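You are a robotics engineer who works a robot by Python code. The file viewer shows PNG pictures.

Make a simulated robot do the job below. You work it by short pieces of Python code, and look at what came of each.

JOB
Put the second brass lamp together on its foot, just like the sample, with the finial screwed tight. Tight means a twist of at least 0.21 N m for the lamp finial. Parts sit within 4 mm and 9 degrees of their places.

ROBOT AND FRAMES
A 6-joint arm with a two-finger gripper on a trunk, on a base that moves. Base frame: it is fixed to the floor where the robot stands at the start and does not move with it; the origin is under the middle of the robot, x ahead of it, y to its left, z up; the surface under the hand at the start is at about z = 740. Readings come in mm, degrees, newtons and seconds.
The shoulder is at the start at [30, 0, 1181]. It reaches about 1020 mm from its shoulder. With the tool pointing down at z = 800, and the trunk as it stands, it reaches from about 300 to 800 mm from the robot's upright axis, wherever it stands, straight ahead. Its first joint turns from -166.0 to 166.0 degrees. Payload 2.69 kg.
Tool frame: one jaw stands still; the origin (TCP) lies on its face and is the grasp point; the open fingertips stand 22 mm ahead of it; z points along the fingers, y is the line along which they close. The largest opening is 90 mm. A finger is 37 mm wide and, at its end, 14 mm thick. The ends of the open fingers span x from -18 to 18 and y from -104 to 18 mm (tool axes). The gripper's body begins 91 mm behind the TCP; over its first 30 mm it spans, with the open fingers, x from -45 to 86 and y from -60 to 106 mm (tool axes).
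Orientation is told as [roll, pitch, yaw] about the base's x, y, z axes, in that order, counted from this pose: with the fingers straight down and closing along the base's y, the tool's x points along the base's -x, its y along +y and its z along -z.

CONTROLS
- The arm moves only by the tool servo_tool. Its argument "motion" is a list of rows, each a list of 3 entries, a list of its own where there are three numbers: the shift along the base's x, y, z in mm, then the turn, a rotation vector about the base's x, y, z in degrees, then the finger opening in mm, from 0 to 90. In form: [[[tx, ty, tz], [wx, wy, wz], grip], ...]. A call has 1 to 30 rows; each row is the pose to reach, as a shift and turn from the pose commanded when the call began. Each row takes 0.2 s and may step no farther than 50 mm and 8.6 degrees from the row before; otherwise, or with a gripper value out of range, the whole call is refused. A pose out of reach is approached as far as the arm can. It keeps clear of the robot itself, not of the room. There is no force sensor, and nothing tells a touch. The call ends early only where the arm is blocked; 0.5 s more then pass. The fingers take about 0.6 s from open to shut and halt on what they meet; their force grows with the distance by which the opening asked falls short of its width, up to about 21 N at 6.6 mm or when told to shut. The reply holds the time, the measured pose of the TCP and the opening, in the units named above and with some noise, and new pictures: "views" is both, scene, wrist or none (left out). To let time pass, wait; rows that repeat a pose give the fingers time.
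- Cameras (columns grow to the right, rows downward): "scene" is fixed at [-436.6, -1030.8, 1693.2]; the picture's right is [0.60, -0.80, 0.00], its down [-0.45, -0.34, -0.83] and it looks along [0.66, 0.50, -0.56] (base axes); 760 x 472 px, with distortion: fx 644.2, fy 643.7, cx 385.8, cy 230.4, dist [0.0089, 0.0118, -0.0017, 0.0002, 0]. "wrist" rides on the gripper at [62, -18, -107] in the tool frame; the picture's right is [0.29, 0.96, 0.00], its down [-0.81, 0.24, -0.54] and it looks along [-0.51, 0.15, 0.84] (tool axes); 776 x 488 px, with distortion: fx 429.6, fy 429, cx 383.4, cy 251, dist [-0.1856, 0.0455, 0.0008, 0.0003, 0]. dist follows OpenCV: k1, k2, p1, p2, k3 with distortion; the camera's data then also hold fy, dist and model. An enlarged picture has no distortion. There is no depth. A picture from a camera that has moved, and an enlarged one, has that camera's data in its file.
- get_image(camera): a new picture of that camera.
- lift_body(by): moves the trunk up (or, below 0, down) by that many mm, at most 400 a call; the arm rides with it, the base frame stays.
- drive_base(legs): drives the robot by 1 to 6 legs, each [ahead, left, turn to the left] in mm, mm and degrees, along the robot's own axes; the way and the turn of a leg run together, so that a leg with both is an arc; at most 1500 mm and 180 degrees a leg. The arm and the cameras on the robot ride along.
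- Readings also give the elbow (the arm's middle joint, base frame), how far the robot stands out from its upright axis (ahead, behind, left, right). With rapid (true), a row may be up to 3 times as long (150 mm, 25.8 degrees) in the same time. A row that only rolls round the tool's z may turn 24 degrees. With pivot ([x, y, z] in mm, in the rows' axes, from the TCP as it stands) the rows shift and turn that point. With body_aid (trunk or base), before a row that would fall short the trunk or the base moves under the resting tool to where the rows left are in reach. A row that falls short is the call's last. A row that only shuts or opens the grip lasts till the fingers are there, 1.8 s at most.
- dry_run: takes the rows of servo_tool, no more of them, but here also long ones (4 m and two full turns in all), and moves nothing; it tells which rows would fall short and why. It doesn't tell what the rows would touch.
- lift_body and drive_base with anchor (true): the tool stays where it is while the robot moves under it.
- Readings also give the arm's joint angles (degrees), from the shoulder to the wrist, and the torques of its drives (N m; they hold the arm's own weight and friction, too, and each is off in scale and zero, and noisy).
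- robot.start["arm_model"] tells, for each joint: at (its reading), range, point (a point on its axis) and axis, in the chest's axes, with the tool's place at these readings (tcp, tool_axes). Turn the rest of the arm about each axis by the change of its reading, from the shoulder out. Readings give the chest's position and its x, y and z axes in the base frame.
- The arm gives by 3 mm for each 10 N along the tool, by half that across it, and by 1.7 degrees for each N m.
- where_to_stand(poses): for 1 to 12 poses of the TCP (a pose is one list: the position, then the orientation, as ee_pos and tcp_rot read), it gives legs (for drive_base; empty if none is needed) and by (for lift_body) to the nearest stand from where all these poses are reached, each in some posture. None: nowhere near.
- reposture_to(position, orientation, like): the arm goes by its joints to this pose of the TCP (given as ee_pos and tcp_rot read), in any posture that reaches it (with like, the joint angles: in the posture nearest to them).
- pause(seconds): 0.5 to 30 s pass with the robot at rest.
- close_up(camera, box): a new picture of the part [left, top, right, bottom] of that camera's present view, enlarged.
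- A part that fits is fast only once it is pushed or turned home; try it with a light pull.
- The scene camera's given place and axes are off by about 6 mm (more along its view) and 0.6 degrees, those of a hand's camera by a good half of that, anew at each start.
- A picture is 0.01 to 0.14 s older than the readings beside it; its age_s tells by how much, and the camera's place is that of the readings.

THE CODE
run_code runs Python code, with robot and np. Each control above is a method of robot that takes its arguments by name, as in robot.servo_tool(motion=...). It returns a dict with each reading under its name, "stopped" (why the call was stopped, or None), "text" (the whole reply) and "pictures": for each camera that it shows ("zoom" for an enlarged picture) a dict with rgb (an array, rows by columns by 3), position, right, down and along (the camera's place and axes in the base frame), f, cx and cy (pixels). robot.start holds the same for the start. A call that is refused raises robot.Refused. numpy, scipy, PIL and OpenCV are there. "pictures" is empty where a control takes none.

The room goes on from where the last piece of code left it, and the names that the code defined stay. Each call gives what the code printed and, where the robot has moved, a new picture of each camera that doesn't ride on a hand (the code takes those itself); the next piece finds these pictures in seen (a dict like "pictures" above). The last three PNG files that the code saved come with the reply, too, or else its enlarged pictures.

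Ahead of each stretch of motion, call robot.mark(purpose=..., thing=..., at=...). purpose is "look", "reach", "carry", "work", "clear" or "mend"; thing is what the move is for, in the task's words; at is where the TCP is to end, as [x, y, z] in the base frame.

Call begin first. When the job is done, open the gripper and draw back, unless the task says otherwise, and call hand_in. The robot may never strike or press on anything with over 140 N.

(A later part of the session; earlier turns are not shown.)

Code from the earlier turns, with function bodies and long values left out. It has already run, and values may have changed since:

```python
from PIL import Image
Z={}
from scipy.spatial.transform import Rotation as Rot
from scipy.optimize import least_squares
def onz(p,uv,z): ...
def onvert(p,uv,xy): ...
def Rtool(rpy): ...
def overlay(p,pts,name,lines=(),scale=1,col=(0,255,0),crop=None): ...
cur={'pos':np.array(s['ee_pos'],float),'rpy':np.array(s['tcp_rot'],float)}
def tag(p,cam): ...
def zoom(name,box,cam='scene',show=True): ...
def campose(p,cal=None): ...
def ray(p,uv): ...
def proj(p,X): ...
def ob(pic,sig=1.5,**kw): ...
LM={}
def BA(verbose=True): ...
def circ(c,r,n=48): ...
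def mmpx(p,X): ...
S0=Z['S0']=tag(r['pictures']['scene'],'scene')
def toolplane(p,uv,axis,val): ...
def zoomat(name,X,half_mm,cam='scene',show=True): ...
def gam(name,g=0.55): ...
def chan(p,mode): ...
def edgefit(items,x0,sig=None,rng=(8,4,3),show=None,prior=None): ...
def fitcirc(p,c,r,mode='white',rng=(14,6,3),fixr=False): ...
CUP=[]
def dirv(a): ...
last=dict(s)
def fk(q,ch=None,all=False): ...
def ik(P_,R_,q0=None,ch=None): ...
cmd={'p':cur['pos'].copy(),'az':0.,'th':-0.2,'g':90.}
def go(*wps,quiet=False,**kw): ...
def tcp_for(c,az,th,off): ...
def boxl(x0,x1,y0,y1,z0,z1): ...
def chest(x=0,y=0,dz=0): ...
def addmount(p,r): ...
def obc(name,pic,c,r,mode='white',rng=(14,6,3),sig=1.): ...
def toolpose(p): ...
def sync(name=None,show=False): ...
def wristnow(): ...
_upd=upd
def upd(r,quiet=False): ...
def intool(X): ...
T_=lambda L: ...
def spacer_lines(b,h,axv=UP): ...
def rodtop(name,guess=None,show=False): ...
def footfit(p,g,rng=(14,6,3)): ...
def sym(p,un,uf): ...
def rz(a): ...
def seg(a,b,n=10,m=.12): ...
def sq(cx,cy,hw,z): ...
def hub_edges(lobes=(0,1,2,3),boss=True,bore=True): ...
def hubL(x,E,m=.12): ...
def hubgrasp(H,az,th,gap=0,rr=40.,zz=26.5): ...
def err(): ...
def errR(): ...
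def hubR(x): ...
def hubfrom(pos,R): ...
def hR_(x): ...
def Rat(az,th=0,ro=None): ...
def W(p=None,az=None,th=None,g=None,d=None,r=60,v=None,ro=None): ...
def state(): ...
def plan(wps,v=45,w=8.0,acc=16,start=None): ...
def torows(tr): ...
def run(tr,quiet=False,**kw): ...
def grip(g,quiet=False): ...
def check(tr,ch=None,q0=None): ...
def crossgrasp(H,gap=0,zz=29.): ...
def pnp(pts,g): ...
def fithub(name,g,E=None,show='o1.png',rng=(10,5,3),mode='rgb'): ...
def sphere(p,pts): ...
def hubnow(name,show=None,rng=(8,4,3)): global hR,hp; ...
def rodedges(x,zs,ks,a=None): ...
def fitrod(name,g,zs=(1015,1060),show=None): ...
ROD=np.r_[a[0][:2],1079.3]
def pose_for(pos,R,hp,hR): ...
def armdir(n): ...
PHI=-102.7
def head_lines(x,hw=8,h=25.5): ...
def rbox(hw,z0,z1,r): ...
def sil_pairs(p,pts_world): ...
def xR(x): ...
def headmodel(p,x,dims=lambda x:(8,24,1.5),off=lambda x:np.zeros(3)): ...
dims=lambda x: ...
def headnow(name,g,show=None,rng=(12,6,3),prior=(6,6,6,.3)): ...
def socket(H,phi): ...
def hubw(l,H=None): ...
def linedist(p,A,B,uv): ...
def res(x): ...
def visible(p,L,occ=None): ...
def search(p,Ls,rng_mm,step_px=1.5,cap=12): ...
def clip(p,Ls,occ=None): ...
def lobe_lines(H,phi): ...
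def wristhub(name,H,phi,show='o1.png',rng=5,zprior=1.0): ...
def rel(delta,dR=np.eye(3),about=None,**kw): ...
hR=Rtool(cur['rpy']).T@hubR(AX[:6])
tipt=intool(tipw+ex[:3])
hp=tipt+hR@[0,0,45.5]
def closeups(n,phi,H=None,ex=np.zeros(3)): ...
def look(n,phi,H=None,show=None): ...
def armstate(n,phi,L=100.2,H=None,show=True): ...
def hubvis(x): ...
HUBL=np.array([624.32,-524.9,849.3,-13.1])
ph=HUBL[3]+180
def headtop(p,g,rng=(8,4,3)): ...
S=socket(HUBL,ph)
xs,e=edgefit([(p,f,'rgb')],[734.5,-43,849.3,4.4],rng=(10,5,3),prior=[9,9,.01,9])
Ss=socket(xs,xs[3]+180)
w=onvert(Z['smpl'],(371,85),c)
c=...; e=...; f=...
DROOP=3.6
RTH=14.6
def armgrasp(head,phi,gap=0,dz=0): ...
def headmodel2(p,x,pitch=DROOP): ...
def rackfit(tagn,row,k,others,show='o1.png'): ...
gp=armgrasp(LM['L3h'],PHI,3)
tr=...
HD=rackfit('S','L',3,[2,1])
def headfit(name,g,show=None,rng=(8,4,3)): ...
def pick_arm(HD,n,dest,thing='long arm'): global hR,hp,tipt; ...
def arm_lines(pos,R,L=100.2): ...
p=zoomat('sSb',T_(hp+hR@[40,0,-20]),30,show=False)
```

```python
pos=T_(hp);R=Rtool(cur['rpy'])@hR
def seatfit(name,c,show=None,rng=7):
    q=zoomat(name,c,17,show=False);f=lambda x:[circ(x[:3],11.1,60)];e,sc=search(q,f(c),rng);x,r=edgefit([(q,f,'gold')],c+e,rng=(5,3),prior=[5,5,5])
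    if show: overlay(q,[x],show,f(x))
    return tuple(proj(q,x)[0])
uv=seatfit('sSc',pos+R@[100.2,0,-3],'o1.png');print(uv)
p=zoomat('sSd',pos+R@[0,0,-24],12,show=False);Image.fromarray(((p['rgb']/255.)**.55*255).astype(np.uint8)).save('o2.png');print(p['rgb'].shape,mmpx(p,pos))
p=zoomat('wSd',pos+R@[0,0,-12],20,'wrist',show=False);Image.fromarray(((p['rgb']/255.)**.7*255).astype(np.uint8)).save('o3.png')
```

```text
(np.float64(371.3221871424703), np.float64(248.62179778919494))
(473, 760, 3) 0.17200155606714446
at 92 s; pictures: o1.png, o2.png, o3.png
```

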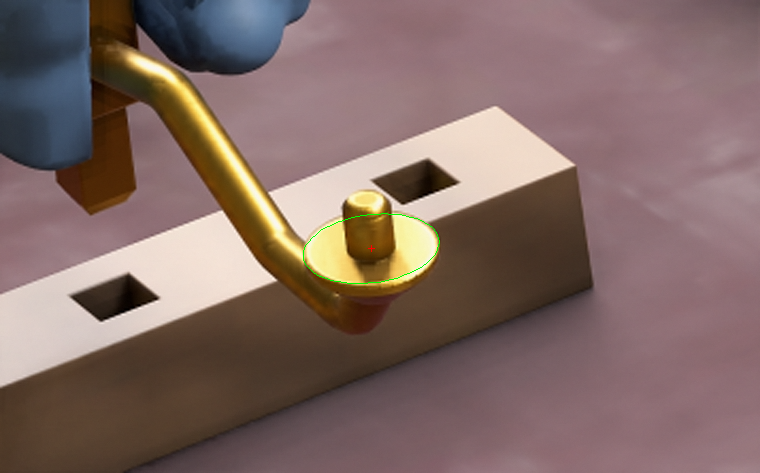

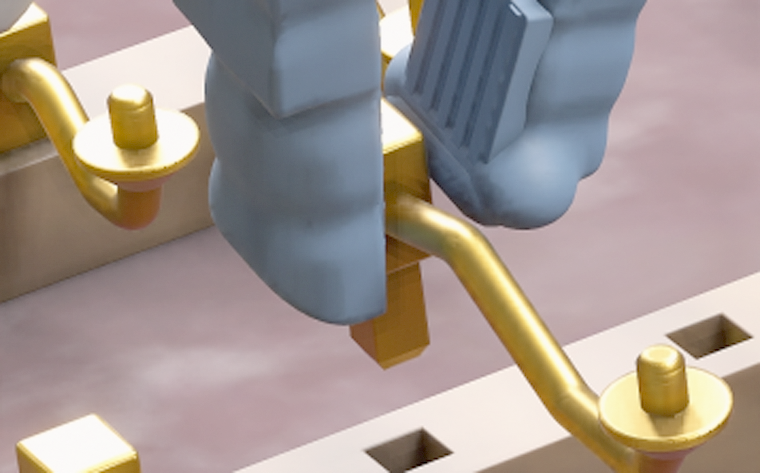

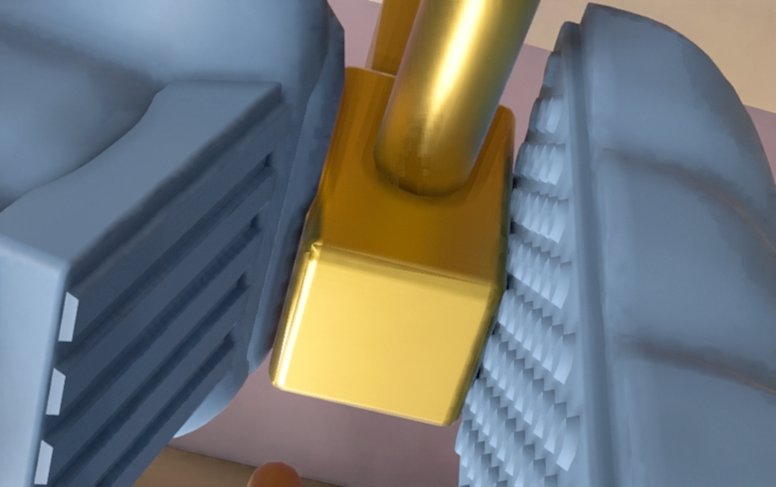

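```python
def armsolve(pts,lines,pos,R,L=100.2,eprior=2.5,e0=np.zeros(3)):
    def res(x):
        Rr=R@Rot.from_rotvec(x[3:6],degrees=True).as_matrix();w=lambda l:x[:3]+Rr@np.array(l,float);r=[];e=x[6:9]
        for n,l,uv in pts: r+=list((proj(Z[n],w(l)+(e if n[0]=='w' else 0))[0]-uv)/(2. if n[0]=='w' else 1.5))
        for n,A,B,uvs in lines:
            ee=e if n[0]=='w' else 0;r+=[linedist(Z[n],w(A)+ee,w(B)+ee,uv)/2. for uv in uvs]
        t=intool(x[:3]+e)
        return np.array(r+list((e-e0)/eprior)+[x[3]/.7,x[5]/.7,(t[2]-hp[2])/1.2])
    so=least_squares(res,np.r_[pos,0,0,0,e0]);x=so.x;Rr=R@Rot.from_rotvec(x[3:6],degrees=True).as_matrix()
    print('pos',x[:3],'turn',np.round(x[3:6],2).tolist(),'wrist shift',x[6:9],'max res',round(np.abs(so.fun).max(),1),'in tool',intool(x[:3]+x[6:9]),'tip',intool(x[:3]+x[6:9]+Rr@[0,0,-45.5]));print(so.fun)
    return x[:3],Rr,x[6:9]
k=7.56
pts=[('sSd',[100.2,0,10.4],(660,356)),('sSd',[100.2,0,.4],(665,406)),('sSd',[-5,-5,-42.9],(350,334)),('sSd',[5,-5,-42.9],(381,361)),('sSd',[5,5,-42.9],(430,341)),('sSd',[3.55,-3.55,-45.5],(386,369)),('sSd',[3.55,3.55,-45.5],(421,355)),('wSb',[5,5,-42.9],(374,51))]
lines=[('sSd',[k,k,0],[k,k,-20],[(422,140),(433,245)]),('sSd',[8,k,-.44],[-8,k,-.44],[(390,104),(420,131)]),('sSd',[k,-8,-24.3],[k,8,-24.3],[(392,270),(428,257)]),
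 ('wSd',[-7.7,-8,-.3],[-7.7,8,-.3],[(285,391),(440,422)]),('wSd',[8,8,-1.3],[-8,8,-1.3],[(283,320),(274,370)]),('wSd',[7.7,-8,-24.6],[7.7,8,-24.6],[(355,69),(385,75),(503,106)]),('wSd',[8,-8,-1.3],[-8,-8,-1.3],[(497,300),(462,412)])]
ap,aR,ae=armsolve(pts,lines,pos,R)
```

```text
pos [495.1 226.4 830.6] turn [0.63, 1.35, -0.55] wrist shift [2.  1.5 1.6] max res 2.9 in tool [-7.5 -9.   3.5] tip [ 0.1 -9.7 48.3]
[-0.  -0.3  0.5 -0.9  0.3  0.3 -1.1  0.1  0.5  0.1 -1.1 -1.7 -0.1 -1.8 -0.5  1.9  1.1  2.6  2.4  2.3 -1.6 -1.2 -1.7  0.5 -0.1 -2.2 -0.9 -0.   0.1
  2.9 -0.7  0.8  0.6  0.6  0.9 -0.8 -0. ]
at 92 s; pictures: none, as the robot has not moved
```

```python
hp=intool(ap+ae);hR=Rtool(cur['rpy']).T@aR;tipt=hp+hR@[0,0,-45.5]
go(W(d=[-5,-20,60],r=40),W([465,130,935]))
P0=cur['pos'].copy();e0=err()
r=robot.drive_base(legs=[[0,-185,0]]);print(r['text'])
_upd(r,True);sync();print(cur['pos'],cur['rpy'],cur['pos']-P0)
```

```text
t 93.7 pos [464.  128.2 938.3] err [-1.  -1.8  3.3] [0.03, 0.26, 0.26] g 15.3 q [-9.2, 18.7, 0.0, 123.9, 24.7, 34.6, -88.7] tq [-0.73, -17.88, 0.49, -6.33, 0.21, -0.17, 0.08] 
time_s: 95.3
ee_pos: [465.6, -54.0, 937.7]
tcp_rot: [0.1, -14.6, 77.6]
gripper_width: 15.3
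joint angles: [-9.3, 18.7, 0.0, 123.9, 24.7, 34.5, -88.6]
joint torques: [0.9, -18.51, 0.97, -6.57, 0.22, -0.02, -0.01]
elbow: [195.6, -155.0, 1442.3]
trunk travel left (down, up): [-140.0, 400.0]
robot x, y, heading: [2.6, -179.2, -0.3]
stands out: [524.0, 270.0, 270.0, 270.0]
chest position: [2.5, -180.6, 1071.2]
chest axes: [[1.0, -0.0016, -0.0025], [0.0016, 1.0, -0.0012], [0.0026, 0.0012, 1.0]]
[465.8 -53.6 937.7] [  0.2 -14.6  77.7] [   1.8 -181.8   -0.6]
at 95 s; pictures: scene
```

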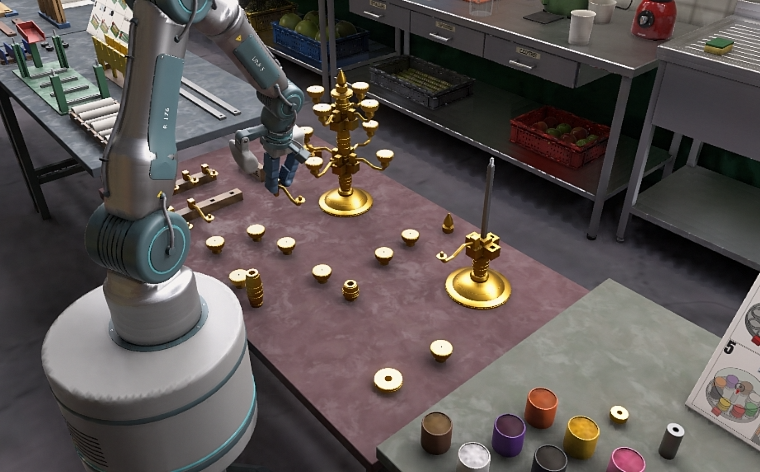

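```python
cmd['p']=cur['pos']-np.array([0,-1.2,1.8]);cmd['az']+=-0.35;print(err(),errR())
p=zoomat('sT',T_(hp+hR@[40,0,-20]),40,show=False);overlay(p,[],'o1.png',[L for i,L in enumerate(arm_lines(T_(hp),Rtool(cur['rpy'])@hR)) if i in(0,2,8,9)])
def Rarm(phi,pitch=1.2): return rz(phi)@Rot.from_euler('y',pitch,degrees=True).as_matrix()
def armhover(H,phi,h,out=0,pitch=1.2,near=None):
    Rd=Rarm(phi,pitch);tp,az,th,ro=pose_for(socket(H,phi)+[0,0,h]+out*dirv(phi)+Rd@[0,0,45.5],Rd,hp,hR)
    if near is not None: az=near+(az-near+180)%360-180
    return tp,az,th,ro
phi=HUBL[3]-90
hov,az,th,ro=armhover(HUBL,phi,12,2.5);print(hov,az,th,ro)
tr=plan([W([455,-400,1000],75,r=150),W([500,-625,1000],r=90),W(hov+35*dirv(phi)+[0,0,35],az,th,ro=ro,r=35),W(hov,v=18)]);Q=check(tr)
print(np.c_[tr[:,:4],Q[:,[0,1,3,4,5,6]]])
```

```text
[ 0.  -1.2  1.8] [0.  0.2 0.4]
[ 606.7 -561.1  932.9] 77.16278213045777 10.877840546228486 0.8115864366707431
rows 19 err 0.0 min [  -8.1   16.     0.    54.4    9.8   34.4 -125.3] max [ 45.5  54.6   0.  124.5  24.7  77.9 -89.4] step [ 5.9  6.4  0.  11.1  1.3  4.6  4.4]
[[ 465.5  -62.9  937.9   77.3   -8.1   19.   123.8   24.7   34.4  -89.4]
 [ 464.7  -88.8  942.6   77.1   -4.7   18.1  124.3   24.4   35.7  -92.2]
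 [ 463.4 -129.   950.    76.8    0.8   17.   124.5   23.7   37.8  -96.5]
 [ 462.1 -172.6  958.1   76.5    6.7   16.2  123.9   22.8   40.4 -100.8]
 [ 460.7 -216.2  966.1   76.2   12.5   16.   122.5   21.6   43.2 -104.9]
 [ 459.4 -259.8  974.1   75.9   18.1   16.4  120.4   20.4   46.2 -108.8]
 [ 458.8 -303.5  981.6   75.7   23.4   17.3  117.4   19.2   49.3 -112.3]
 [ 459.6 -347.4  988.    75.4   28.3   19.   113.6   18.    52.4 -115.5]
 [ 461.8 -391.3  993.2   75.2   32.7   21.4  108.9   16.9   55.5 -118.3]
 [ 465.7 -435.3  997.1   75.1   36.5   24.4  103.3   15.9   58.8 -120.7]
 [ 471.6 -479.2  999.4   75.    39.8   28.1   96.7   15.    62.2 -122.7]
 [ 479.6 -522.8 1000.    75.    42.5   32.5   89.2   14.2   65.9 -124.3]
 [ 490.  -565.9  999.5   75.    44.7   37.5   80.4   13.4   70.  -125.3]
 [ 512.2 -603.4  994.9   75.3   45.5   44.    69.2   12.4   74.6 -125. ]
 [ 552.4 -609.2  983.    76.1   43.    49.8   59.8   11.1   77.3 -122.3]
 [ 587.9 -595.9  968.8   76.9   39.8   53.7   54.4   10.    77.9 -119.4]
 [ 601.9 -580.8  953.2   77.2   38.1   54.6   55.     9.8   76.1 -118.1]
 [ 605.  -568.5  940.5   77.2   37.1   54.2   57.7   10.    73.6 -117.6]
 [ 606.7 -561.1  932.9   77.2   36.6   54.1   59.2   10.1   72.2 -117.3]]
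at 95 s; pictures: o1.png
```

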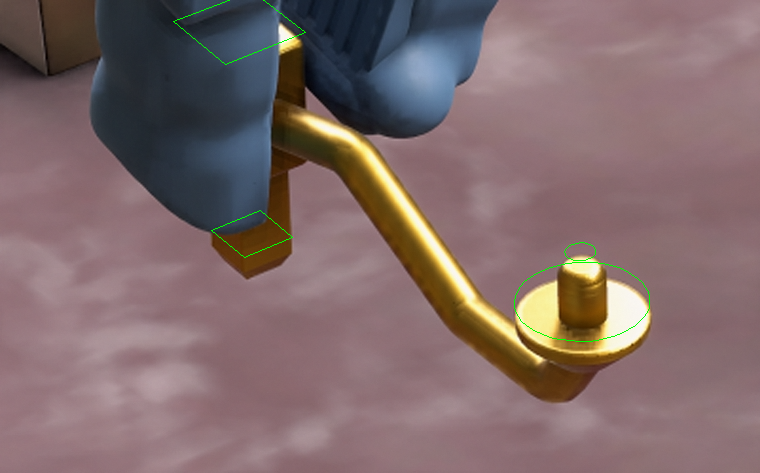

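```python
print('neighbour things',[onz(S0,uv,z) for uv,z in [((688,405),760),((688,405),800),((668,455),780),((612,280),780),((618,418),780)]])
assert onz(S0,(688,405),800)[1]<-850
run(tr)
def look(n,phi,H=None,show='o1.png'):
    H=HUBL if H is None else H
    ex=wristhub('w'+n,H,phi,show);Rw=Rtool(cur['rpy'])@hR;d=T_(tipt)-ex[:3]-socket(H,phi)
    print('tip-socket',d,'radial/tangential',(rz(-phi)@d),'arm turn',Rot.from_matrix(rz(-phi)@Rw).as_rotvec(degrees=True),'rod in tool',intool([*ROD[:2],cur['pos'][2]+98]+ex[:3]))
    closeups(n,phi,H,ex);return d
d=look('Ta',phi)
```

```text
neighbour things [array([  537.7, -1011.1,   760. ]), array([  496. , -1011.9,   800. ]), array([  387.9, -1014. ,   780. ]), array([ 786.1, -774.6,  780. ]), array([ 413.6, -920.9,  780. ])]
t 100.2 pos [ 605.7 -562.1  934.6] err [-1.  -1.   1.7] [0.09, 0.21, 0.4] g 15.3 q [36.7, 53.0, 0.0, 60.5, 10.1, 72.0, -117.8] tq [-0.6, -32.23, 0.68, -8.55, 0.32, 0.06, 0.03] 
wrist hub shift [1.67, 1.32, 0.48, -0.02] 0.31 11.4
tip-socket [-3.5 -4.6 13.2] radial/tangential [ 5.3 -2.3 13.2] arm turn [-0.2  1.2  0.4] rod in tool [-60.2  -9.4 -88.9]
at 100 s; pictures: scene, o1.png, o2.png, o3.png
```

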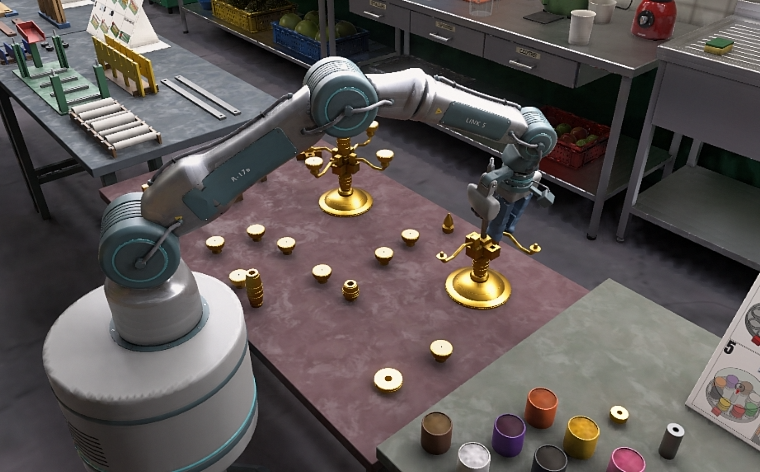

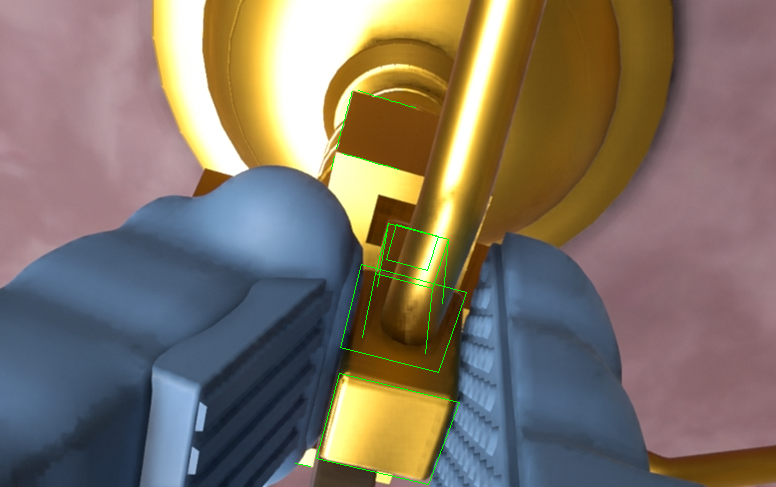

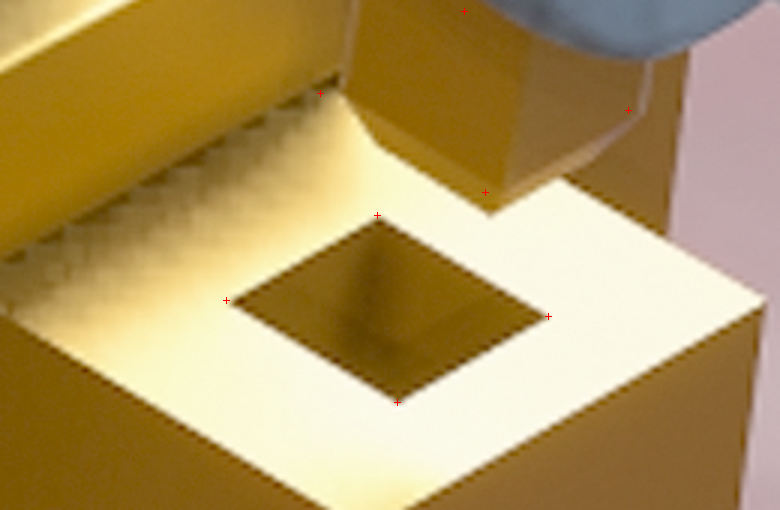

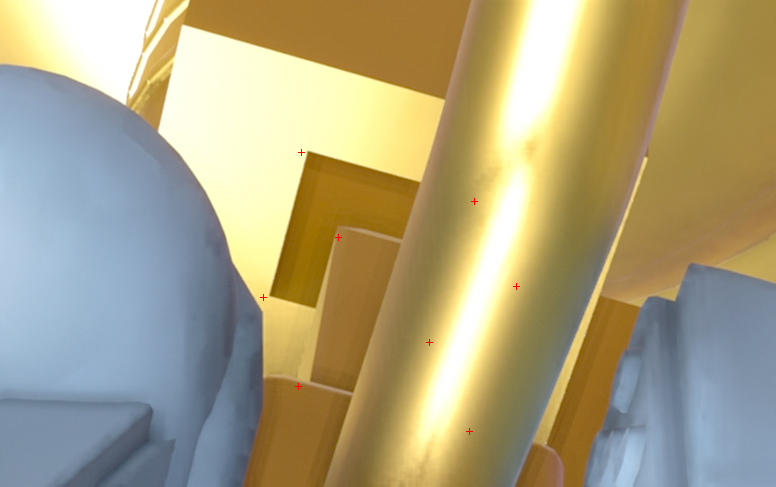

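```python
def fix(n,phi,d,dw,ds=None,H=None):
    """dw, ds: seen minus drawn place of the peg against the socket, in the two close-ups"""
    global hp,tipt
    H=HUBL if H is None else H;X=socket(H,phi)+d
    def f(c):
        r=list((proj(Z['w'+n+'c'],X+c)[0]-proj(Z['w'+n+'c'],X)[0]-dw)/3)
        if ds is not None: r+=list(((proj(Z['s'+n+'c'],X+c)[0]-proj(Z['s'+n+'c'],X)[0])*3-ds)/5)
        return np.r_[r,c/[1.5,1.5,.8 if ds is not None else .3]]
    c=least_squares(f,np.zeros(3)).x;t=c@Rtool(cur['rpy']);hp=hp+t;tipt=tipt+t;print('corr',c,'-> radial/tangential/height',rz(-phi)@(d+c));return d+c
d=fix('Ta',phi,d,(-7,-10),(17,2))
go(W(d=[-d[0],-d[1],-4],az=cmd['az']-.4,r=2),W(d=[0,0,4+3-d[2]]),v=4);d=look('Tb',phi,show=None)
```

```text
corr [ 0.4 -0.6 -0. ] -> radial/tangential/height [ 5.8 -1.8 13.2]
t 101.5 pos [ 609.9 -557.   924.4] err [ 0.2 -1.1  1.7] [0.21, 0.25, 0.29] g 15.3 q [36.2, 53.5, 0.0, 61.0, 10.3, 71.0, -117.0] tq [-0.65, -31.7, 0.95, -8.96, 0.3, 0.2, 0.09] 
wrist hub shift [2.06, -0.56, 0.94, 0.03] 0.29 11.3
tip-socket [0.8 1.8 2.5] radial/tangential [-1.9  0.4  2.5] arm turn [-0.3  1.4 -0.1] rod in tool [-53.   -6.7 -90.6]
at 102 s; pictures: scene, o2.png, o3.png
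```

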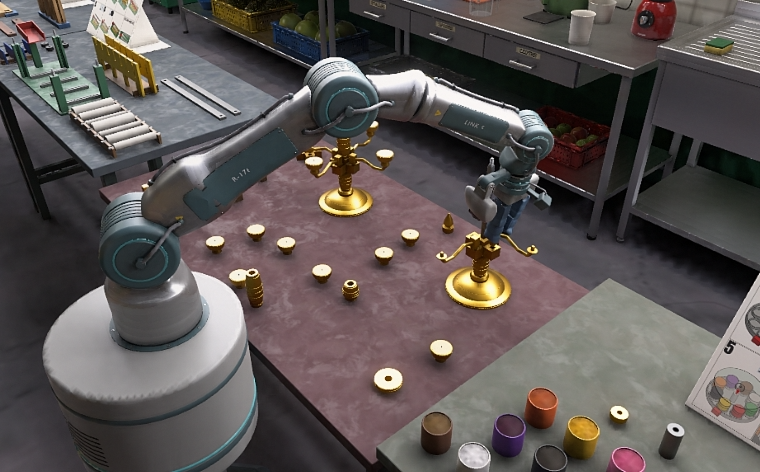

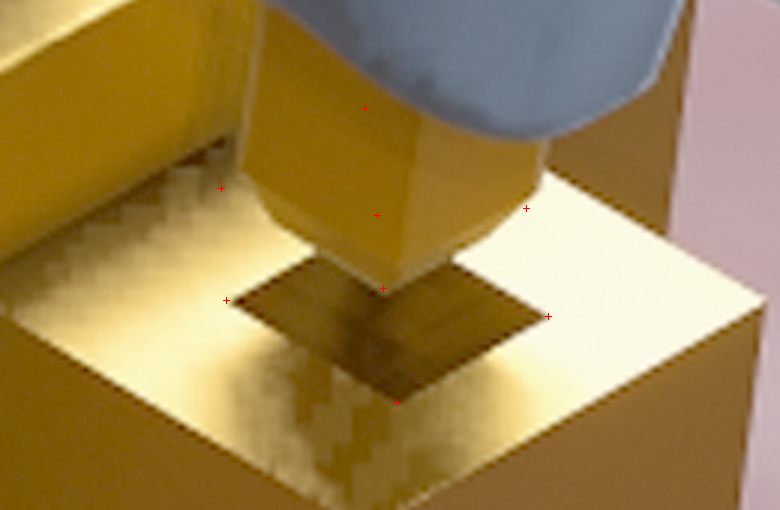

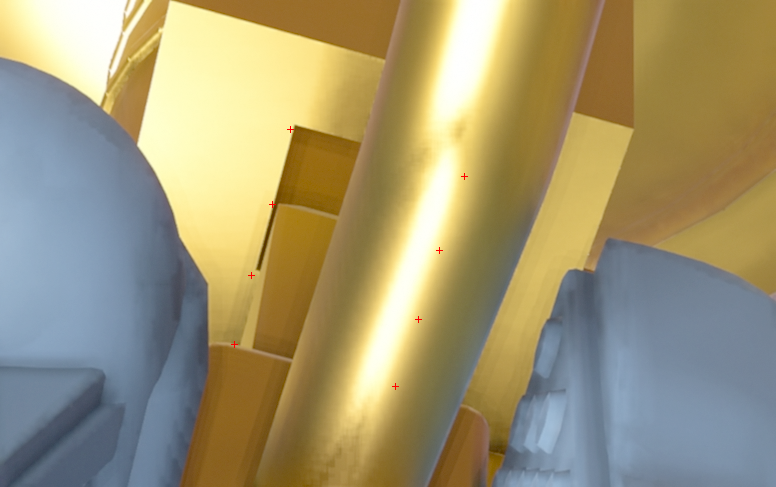

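```python
d=fix('Tb',phi,d,(0,3),(17,-20))
def force(ref): 
    return (last['joint torques'][1]-ref)/ (np.hypot(*(cur['pos'][:2]-np.array(last['chest position'][:2])))-30)*1000
ref=last['joint torques'][1];z0=cmd['p'][2]-d[2]
go(W(d=[-.5*d[0],-.5*d[1],-2.5],r=1),W(d=[0,0,-d[2]-4.5]),v=3.5);print('force',force(ref));assert force(ref)<5
go(W(d=[0,0,-11.5]),v=4);print('force',force(ref),'depth',z0-cmd['p'][2]);zoomat('wTc',socket(HUBL,phi)+[0,0,8],25,'wrist')
```

```text
corr [-0.  -0.7  1.3] -> radial/tangential/height [-1.3  0.5  3.8]
t 102.9 pos [ 608.2 -559.   913. ] err [-1.1 -2.6  1.1] [0.26, 0.25, 0.28] g 15.3 q [36.3, 54.2, 0.0, 61.6, 10.5, 69.8, -117.5] tq [-0.19, -32.26, 0.66, -9.02, -0.05, -0.11, 0.08] 
force -0.8212961111606459
t 104.0 pos [ 608.5 -558.   901.3] err [-0.8 -1.6  0.8] [0.31, 0.33, 0.26] g 15.3 q [36.3, 55.1, 0.0, 61.6, 10.5, 68.9, -117.6] tq [2.58, -32.88, 0.98, -8.65, -0.3, -0.34, 0.02] 
force -1.7308966186334698 depth 18.5
at 104 s; pictures: scene, wTc.png
```

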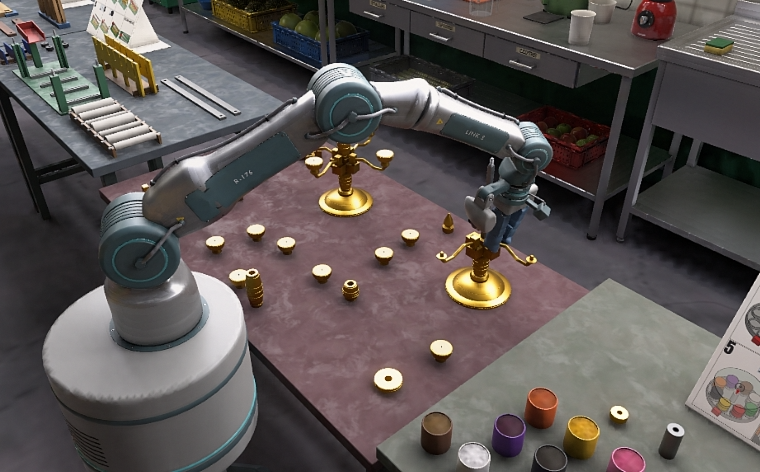

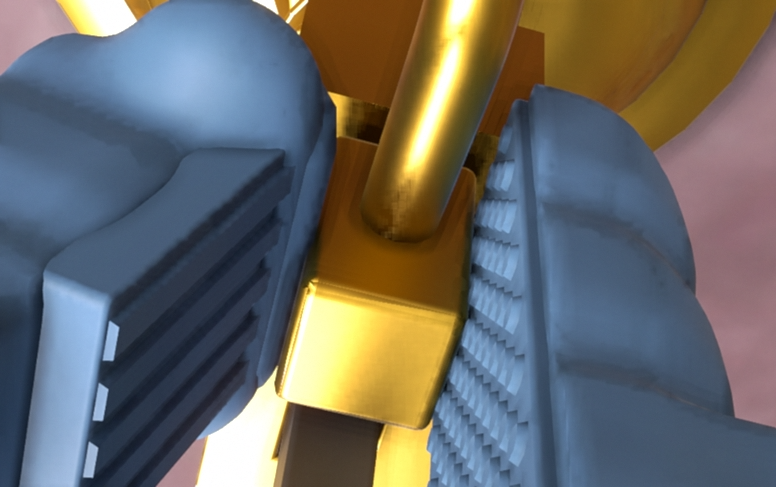

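```python
robot.mark(purpose='work',thing='long arm',at=(cur['pos']+[0,0,-3]).tolist())
ref=-32.3
go(W(d=[0,0,-5.5]),v=3);print('force',force(ref),'depth',z0-cmd['p'][2]);zoomat('wTd',socket(HUBL,phi)+[0,0,8],25,'wrist')
```

```text
t 104.7 pos [ 608.7 -558.1  900.4] err [-0.7 -1.7  5.4] [0.11, -0.17, 0.33] g 15.3 q [36.4, 55.0, 0.0, 62.2, 10.7, 68.1, -117.9] tq [2.39, -27.76, 1.03, -6.44, -0.73, 0.14, 0.06] 
force 6.648138364023086 depth 24.0
at 105 s; pictures: scene, wTd.png
```

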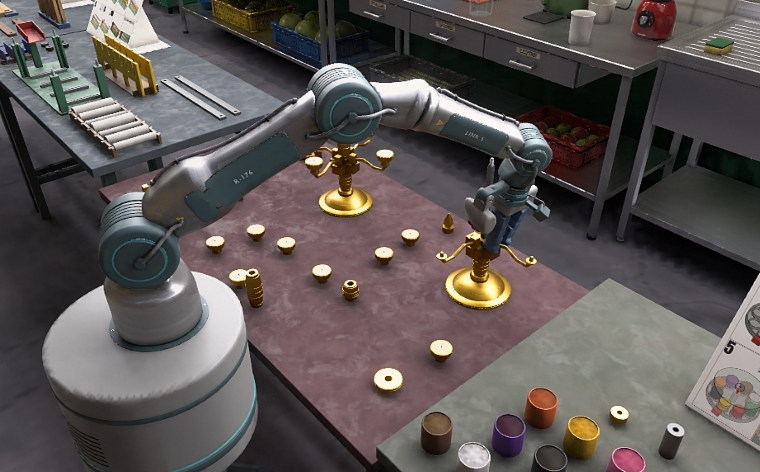

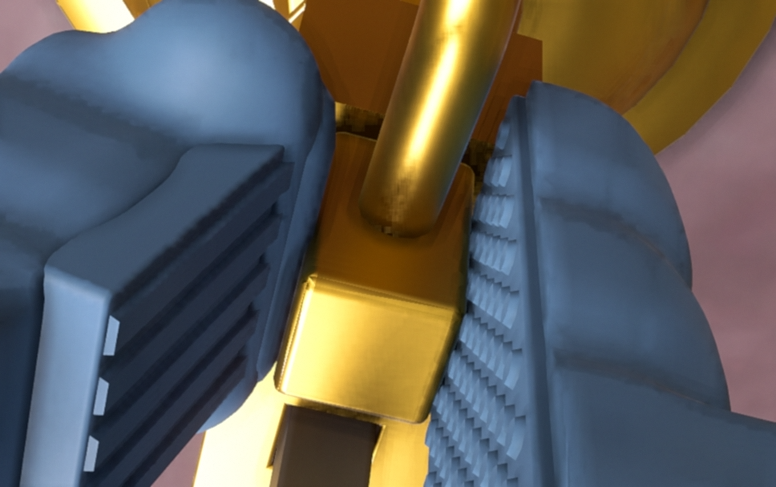

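```python
go(W(d=[0,0,-7]),v=3.5);print('force',force(ref),'depth',z0-cmd['p'][2]);zoomat('wTe',socket(HUBL,phi)+[0,0,8],25,'wrist')
```

```text
t 105.4 pos [ 609.  -558.2  900.2] err [-0.4 -1.8 12.3] [0.15, -0.19, 0.42] g 15.3 q [36.3, 55.6, 0.0, 61.3, 10.7, 68.5, -117.9] tq [1.2, -18.29, 0.71, -5.6, -0.87, -2.19, 0.16] 
force 20.46997950679988 depth 31.0
at 105 s; pictures: scene, wTe.png
```

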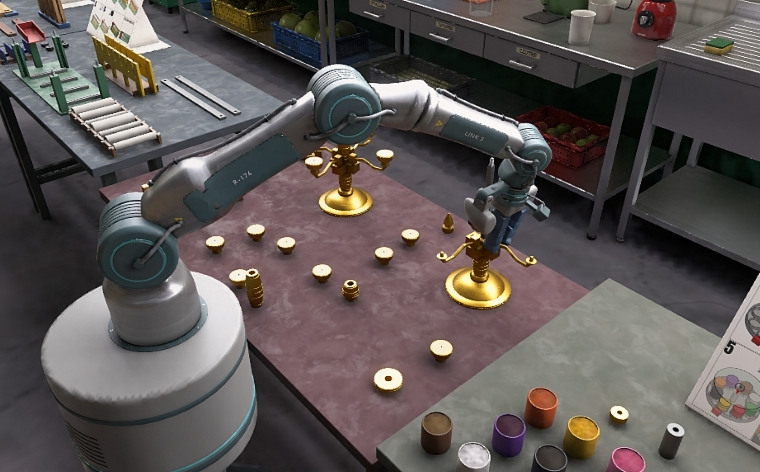

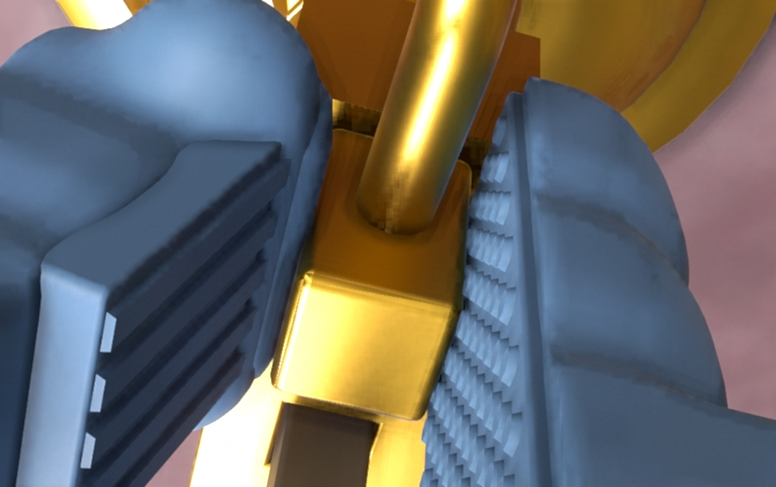

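```python
go(W(d=[0,0,14.5]),v=5);print('force',force(ref),'depth',z0-cmd['p'][2]);zoomat('wTf',socket(HUBL,phi)+[0,0,8],25,'wrist')
```

```text
t 106.5 pos [ 608.7 -557.9  903.8] err [-0.6 -1.4  1.4] [0.05, 0.04, 0.12] g 15.3 q [36.3, 54.4, 0.0, 62.5, 10.5, 68.4, -117.5] tq [0.61, -33.22, 0.47, -7.97, 0.12, 0.8, 0.0] 
force -1.3494724529841726 depth 16.5
at 107 s; pictures: scene, wTf.png
```

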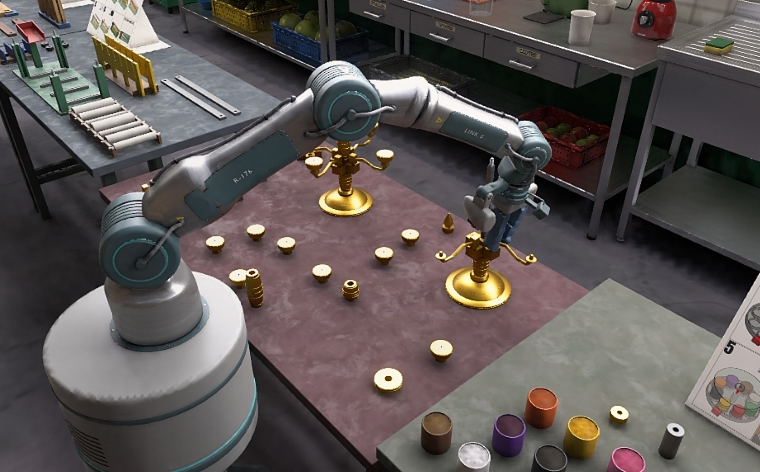

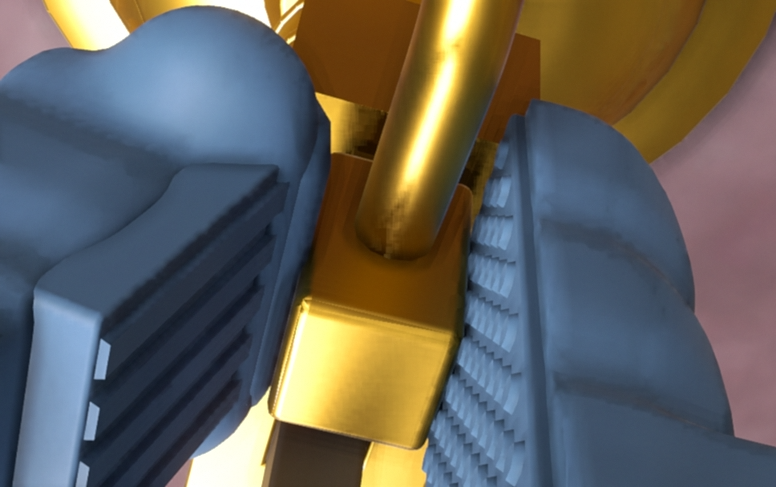

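```python
go(W(d=[0,0,-9]),v=4);print('force',force(ref),'depth',z0-cmd['p'][2])
def release_arm(phi,up=34):
    robot.mark(purpose='clear',thing='arm',at=(cur['pos']+25*dirv(phi)+[0,0,60]).tolist())
    a=state();a[2]=cur['pos'][2]-1.5;b=a.copy();b[5]=28;run([a,b,b],True);Rt_=Rat(cmd['az'],cmd['th']);zt=Rt_[:,2]
    go(W(d=2*Rt_[:,1]-3*zt,r=2,v=6),W(d=-up*zt+2*Rt_[:,0],r=10),W(d=22*dirv(phi)+[0,0,25]),v=20)
release_arm(phi)
p=zoomat('sTg',HUBL[:3]+[0,0,30],36,show=False)
x,e=edgefit([(p,lambda x:hubvis(x)[11:],'rgb')],np.r_[HUBL,0,0],rng=(10,5,3),prior=[9,9,.05,9,9,9]);print('hub',np.round(x,2).tolist(),e)
for ph in (x[3]+180,x[3]-90):
    S=socket(x,ph);print(headtop(p,np.r_[S+[0,0,25.3],ph])[0]-S);armstate('tmp',ph,H=x,show=False)
Image.fromarray(((p['rgb']/255.)**.7*255).astype(np.uint8)).save('o1.png');zoomat('smpH2',[733.3,-44.1,879],36,show=False);gam('smpH2',.7)
```

```text
t 107.4 pos [ 607.8 -557.8  898.9] err [-1.5 -1.3  5.5] [0.05, 0.05, 0.24] g 15.3 q [36.3, 54.8, 0.0, 62.5, 10.5, 67.9, -117.7] tq [-0.54, -26.95, 0.86, -6.53, -0.14, 0.25, 0.04] 
force 7.85495161420517 depth 25.5
t 109.8 pos [ 600.6 -589.3  960.5] err [-0.3 -3.1  2.1] [0.06, 0.1, 0.23] g 28.2 q [38.6, 53.9, 0.0, 54.5, 9.8, 77.2, -118.2] tq [0.56, -31.64, 1.19, -8.14, 0.16, -0.04, -0.02] 
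hub [624.15, -524.92, 849.31, -13.91, 0.43, -0.21] 0.2577656856053364
[-0.3  0.6 24.8]
seat [ 499.8 -493.7  894.8] height over lobe 21.5 side [-0.2  0.4] 0.61
[ 0.7 -1.6 25.4]
seat [ 593.9 -650.4  896.4] height over lobe 23.1 side [ 0.5 -1.3] 0.83
at 110 s; pictures: scene, o1.png, smpH2.png
```

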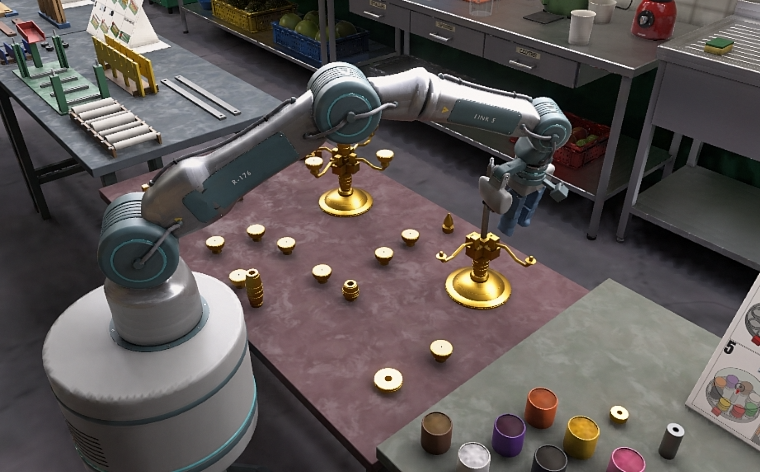

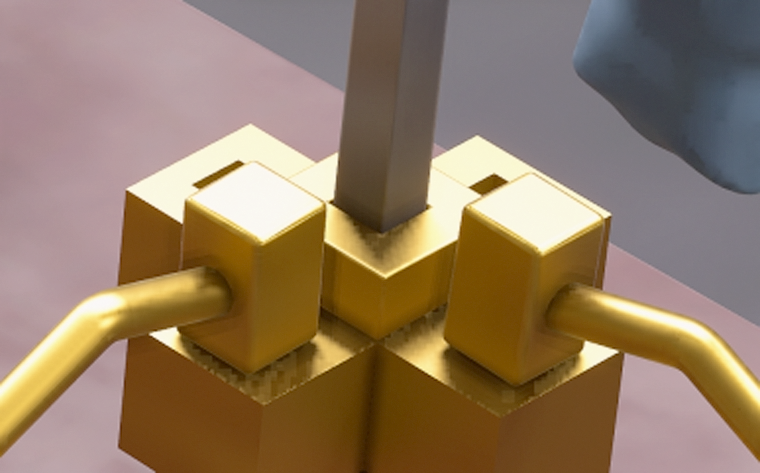

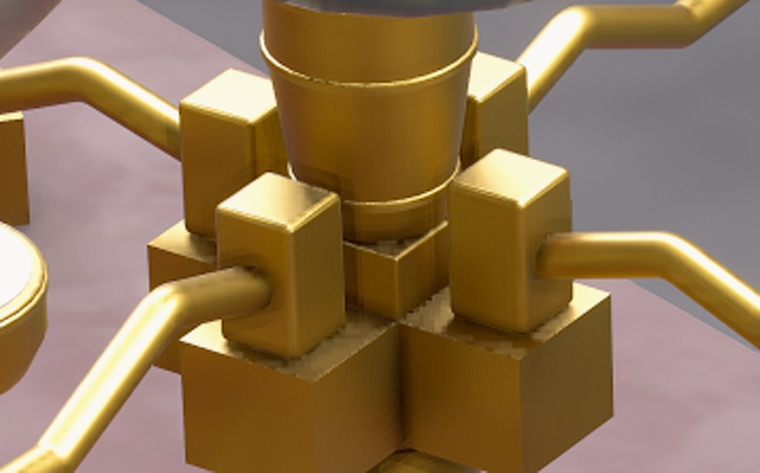

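```python
HUBL=x[:4].copy();RTH=16.3
def armgrasp(head,phi,gap=0,dz=0): return np.array(head)+9.0*dirv(phi)+(9.2+gap)*dirv(phi+270)+[0,0,-0.2+dz]
WB=np.array([2.5,2,1.4])  # the hand camera reads the racks this much off the scene camera
gp=armgrasp(LM['L2h']+WB,PHI,2)
robot.mark(purpose='reach',thing='long arm',at=gp.tolist())
tr=plan([W([515,-615,985],76,12,30,ro=0,r=60),W([450,-420,985],r=150),W([425,60,915],PHI+180,RTH,r=150),W(gp+[-8,-22,75],r=40),W(gp+[-2,-9,45])]);check(tr)
run(tr);HD=rackfit('U','L',2,[1])
```

```text
rows 24 err 0.0 min [ -42.6   14.3    0.    56.9    9.8   20.3 -124.2] max [ 43.5  52.7   0.  130.1  29.9  75.9 -58.9] step [ 6.2  6.6  0.  11.4  1.9  4.8  5.7]
t 115.8 pos [426.3 226.8 837.9] err [ 1.5 -1.4  1. ] [0.07, 0.4, 0.18] g 29.2 q [-42.0, 38.1, 0.0, 110.3, 28.6, 20.6, -61.5] tq [-0.44, -24.25, 1.34, -5.81, -0.01, -0.3, 0.16] 
head [439.92, 242.92, 792.37, -102.49] 0.52 tool [ -5.2 -10.2  48.9]
at 116 s; pictures: scene, o1.png
```

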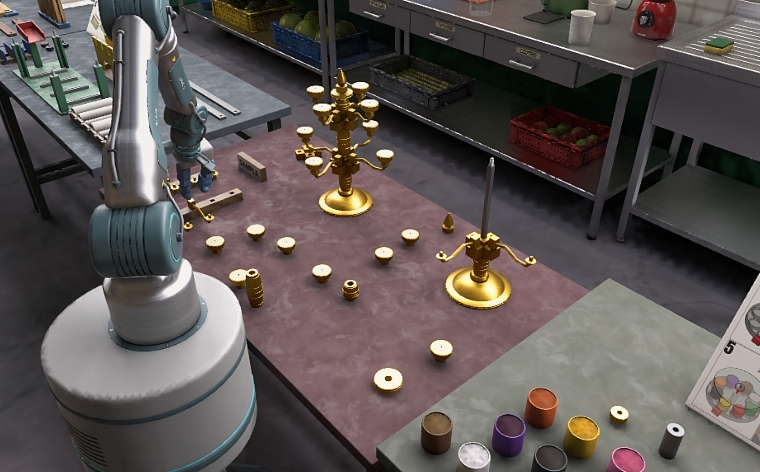

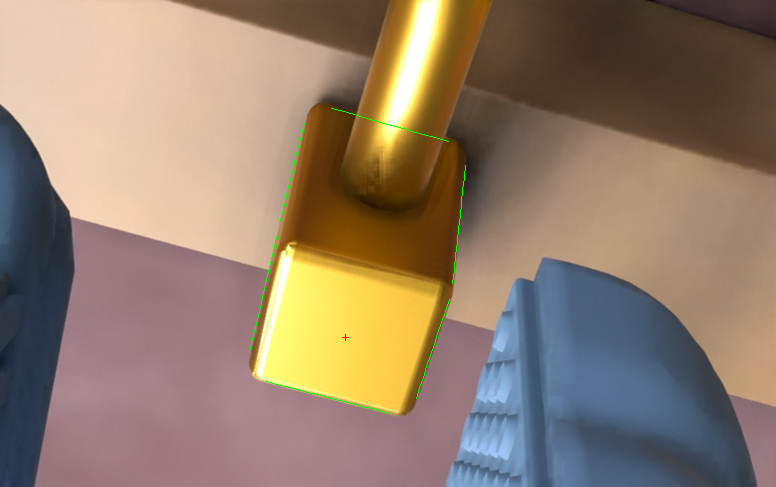

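```python
pick_arm(HD,'U',[660,-542,898])
p=zoomat('sUb',T_(hp+hR@[45,0,-20]),30,show=False);p['rgb']=((p['rgb']/255.)**.6*255).astype(np.uint8);Ls=arm_lines(T_(hp),Rtool(cur['rpy'])@hR);overlay(p,np.vstack([Ls[2][:4],T_(hp+hR@[100.2,0,10.4])]),'o3.png')
```

```text
t 117.0 pos [426.6 238.  793.6] err [1.1 0.1 1.6] [0.07, 0.1, 0.5] g 29.2 q [-42.9, 43.7, 0.0, 108.8, 34.7, 16.8, -67.6] tq [-0.42, -25.87, 1.01, -5.04, 0.19, -0.28, 0.02] 
head [441.31, 244.08, 791.63, -102.47] 0.51 tool [ -8.1 -13.2   4.4]
last shift [ 3.6 -0.7 -2.2]
hp [-8.4 -9.5  2.9] tip [ 1.6 -9.6 47.3]
t 118.1 pos [429.4 237.  793.3] err [ 0.3 -0.3  2.8] [0.06, 0.3, 0.54] g 15.3 q [-42.6, 43.9, 0.0, 108.3, 34.5, 17.2, -67.7] tq [0.36, -24.37, 0.77, -4.85, 0.13, -0.29, 0.01] 
t 119.6 pos [429.1 235.8 833.4] err [ 0.3 -0.2  0.9] [0.05, 0.3, 0.54] g 15.3 q [-42.4, 39.2, 0.0, 108.8, 28.2, 20.8, -61.1] tq [-0.14, -25.15, 1.14, -6.37, 0.26, -0.45, 0.02]
at 120 s; pictures: scene, o1.png, o2.png, o3.png
```

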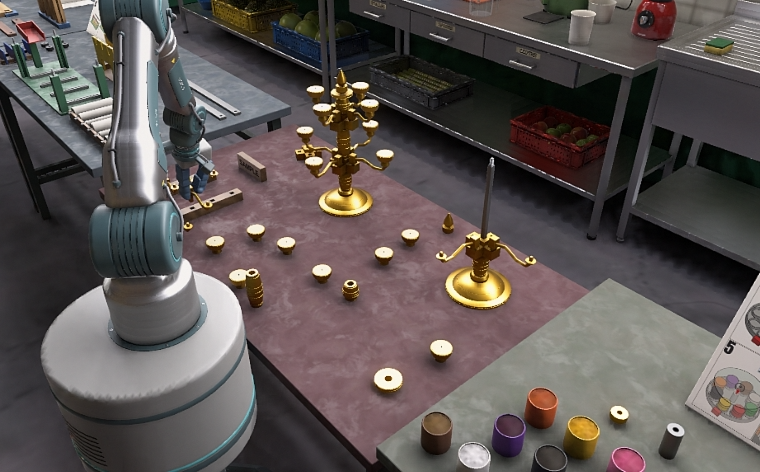

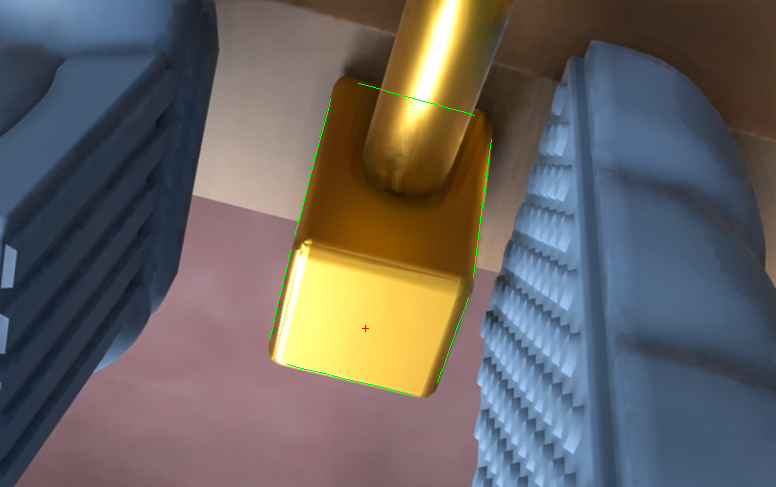

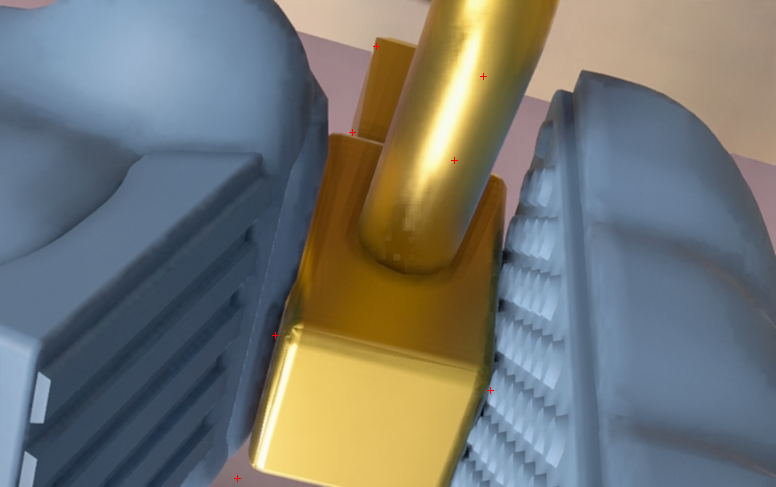

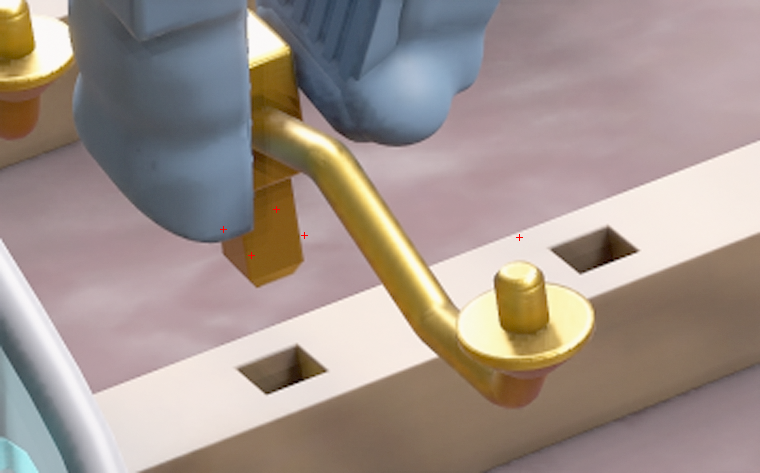

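```python
hR=hR@Rot.from_euler('y',.5,degrees=True).as_matrix();hp=hp+[.4,.3,1.0];tipt=hp+hR@[0,0,-45.5]
def segdist(a,b,c,d,n=40):
    A=a+np.outer(np.linspace(0,1,n),b-a);B=c+np.outer(np.linspace(0,1,n),d-c);return np.linalg.norm(A[:,None]-B[None],axis=2).min()
def boxdist(Pl,lo,hi): return np.linalg.norm(np.maximum(np.maximum(np.array(lo)-Pl,Pl-np.array(hi)),0),axis=1).min()
def column(c,z0,z1,r): return np.c_[np.tile(c[:2],(30,1)),np.linspace(z0,z1,30)],r
SAMP=np.array([733.3,-44.1])
def obstacles():
    O={'rod':[column(ROD,880,1078,6)],'sample':[column(SAMP,750,1120,30)]}
    for k in range(4):
        O['sample']+=[column(SAMP+128*dirv(4+90*k)[:2],880,920,26),column(SAMP+83*dirv(4+90*k)[:2],1000,1045,26)]
    O.update(EXTRA);return O
EXTRA={}
def clear(tr,Q,heldpts=None,skip=()):
    out={}
    for i,(a,q) in enumerate(zip(tr,Q)):
        R=Rat(a[3],a[4],a[6]);_,_,pts,_=fk(q,all=True);g=min(max(a[5],16),90)
        boxes={'fingers':([-24,-g-26,-91],[24,18,24]),'body':([-27,-60,-135],[27,35,-91]),'box':([-45,-18,-125],[-27,20,-91]),'housing':([-45,30,-200],[45,106,-91]),'camera':([27,-40,-135],[86,5,-88]),'ring':([-35,-35,-200],[35,35,-135])}
        for n,Cs in obstacles().items():
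            if n in skip: continue
            for C,r_ in Cs:
                Pl=(C-a[:3])@R
                c=[(boxdist(Pl,*b)-r_,k) for k,b in boxes.items()]+[(segdist(pts[4],pts[5],C[0],C[-1])-r_-42,'forearm'),(np.linalg.norm(C-pts[5],axis=1).min()-r_-55,'wrist')]
                if heldpts is not None: c.append((np.linalg.norm(Pl[:,None]-heldpts[None],axis=2).min()-r_-10,'held'))
                for dd,k in c:
                    if dd<out.get((n,k),(40,))[0]: out[(n,k)]=(round(dd),i)
    print('clearances under 40 mm:',out)
def armpts(L=100): return hp+np.array([[0,0,-38],[0,0,-10],[25,0,-12],[L*.6,0,-25],[L*.9,0,-22],[L,0,0]])@hR.T
phi=HUBL[3]
hov,az,th,ro=armhover(HUBL,phi,12,3,near=-194);print(hov,az,th,ro)
tr=plan([W([425,170,930],62,r=60),W([440,-150,975],-20,13,r=150),W([585,-370,985],-110,th,r=110),W([668,-455,975],-172,r=50),W(hov+5*dirv(phi)+[6,25,24],az,th,ro=ro,r=15),W(hov,v=18)],w=8.3);Q=check(tr);clear(tr,Q,armpts())
fin=np.r_[hov-3*dirv(phi)-[0,0,33],az,th,0,ro];Qf=check([fin],q0=Q[-1]);clear([fin],Qf)
print(np.c_[tr[:,:5],Q[:,[0,1,3,4,5,6]]][-14:])
```

```text
[ 661.2 -543.5  932.8] -193.43508664249975 13.443999857310107 0.13395230286738607
rows 37 err 3.1 min [-42.    8.7   0.   11.6 -17.7  20.6 -58.4] max [ 28.8  77.6   0.  132.6  26.9 104.6 165.4] step [ 3.5  6.6  0.  12.3  4.8  6.2 10.3]
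clearances under 40 mm: {('rod', 'housing'): (15, 33), ('rod', 'fingers'): (6, 36), ('rod', 'body'): (30, 36), ('rod', 'box'): (12, 36), ('rod', 'held'): (15, 36), ('rod', 'ring'): (32, 36), ('rod', 'forearm'): (39, 36)}
rows 1 err 0.0 min [ 28.8  84.2   0.    3.   -3.8 105.8 163.9] max [ 28.8  84.2   0.    3.   -3.8 105.8 163.9] step 0
clearances under 40 mm: {('rod', 'fingers'): (3, 0), ('rod', 'body'): (27, 0), ('rod', 'box'): (9, 0), ('rod', 'housing'): (36, 0), ('rod', 'ring'): (29, 0), ('rod', 'forearm'): (3, 0)}
[[ 576.6 -355.3  983.7 -105.3   13.4   12.3   31.4   93.5  -16.    56.9  101.8]
 [ 588.8 -371.1  983.5 -113.5   13.4   13.7   34.4   88.3  -15.1   60.6  107.6]
 [ 600.5 -385.1  982.9 -121.7   13.4   14.8   37.4   83.   -14.2   64.3  113.5]
 [ 611.7 -397.4  981.8 -130.    13.4   15.9   40.5   77.6  -13.1   68.1  119.6]
 [ 622.7 -408.6  980.5 -138.2   13.4   16.9   43.6   72.   -12.    71.9  125.7]
 [ 633.7 -419.9  979.1 -146.4   13.4   17.9   46.9   66.   -10.7   75.8  131.8]
 [ 644.7 -431.2  977.8 -154.6   13.4   18.9   50.4   59.5   -9.4   80.   138. ]
 [ 655.8 -442.5  976.5 -162.9   13.4   20.    54.3   52.2   -8.    84.4  144.3]
 [ 664.6 -456.8  973.9 -171.1   13.4   21.3   58.5   44.3   -6.7   88.9  150.5]
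 [ 669.3 -477.2  968.7 -179.3   13.4   23.1   63.3   35.6   -5.4   93.5  156.3]
 [ 670.9 -501.6  961.9 -187.4   13.4   25.3   69.8   23.3   -4.2   99.6  161.8]
 [ 670.1 -522.7  952.9 -193.1   13.4   27.1   76.1   11.6   -3.4  104.6  165.4]
 [ 664.5 -536.2  940.1 -193.4   13.4   28.2   77.1   11.6   -3.6  103.7  164.7]
 [ 661.2 -543.5  932.8 -193.4   13.4   28.8   77.6   11.6   -3.7  103.2  164.1]]
at 120 s; pictures: none, as the robot has not moved
```

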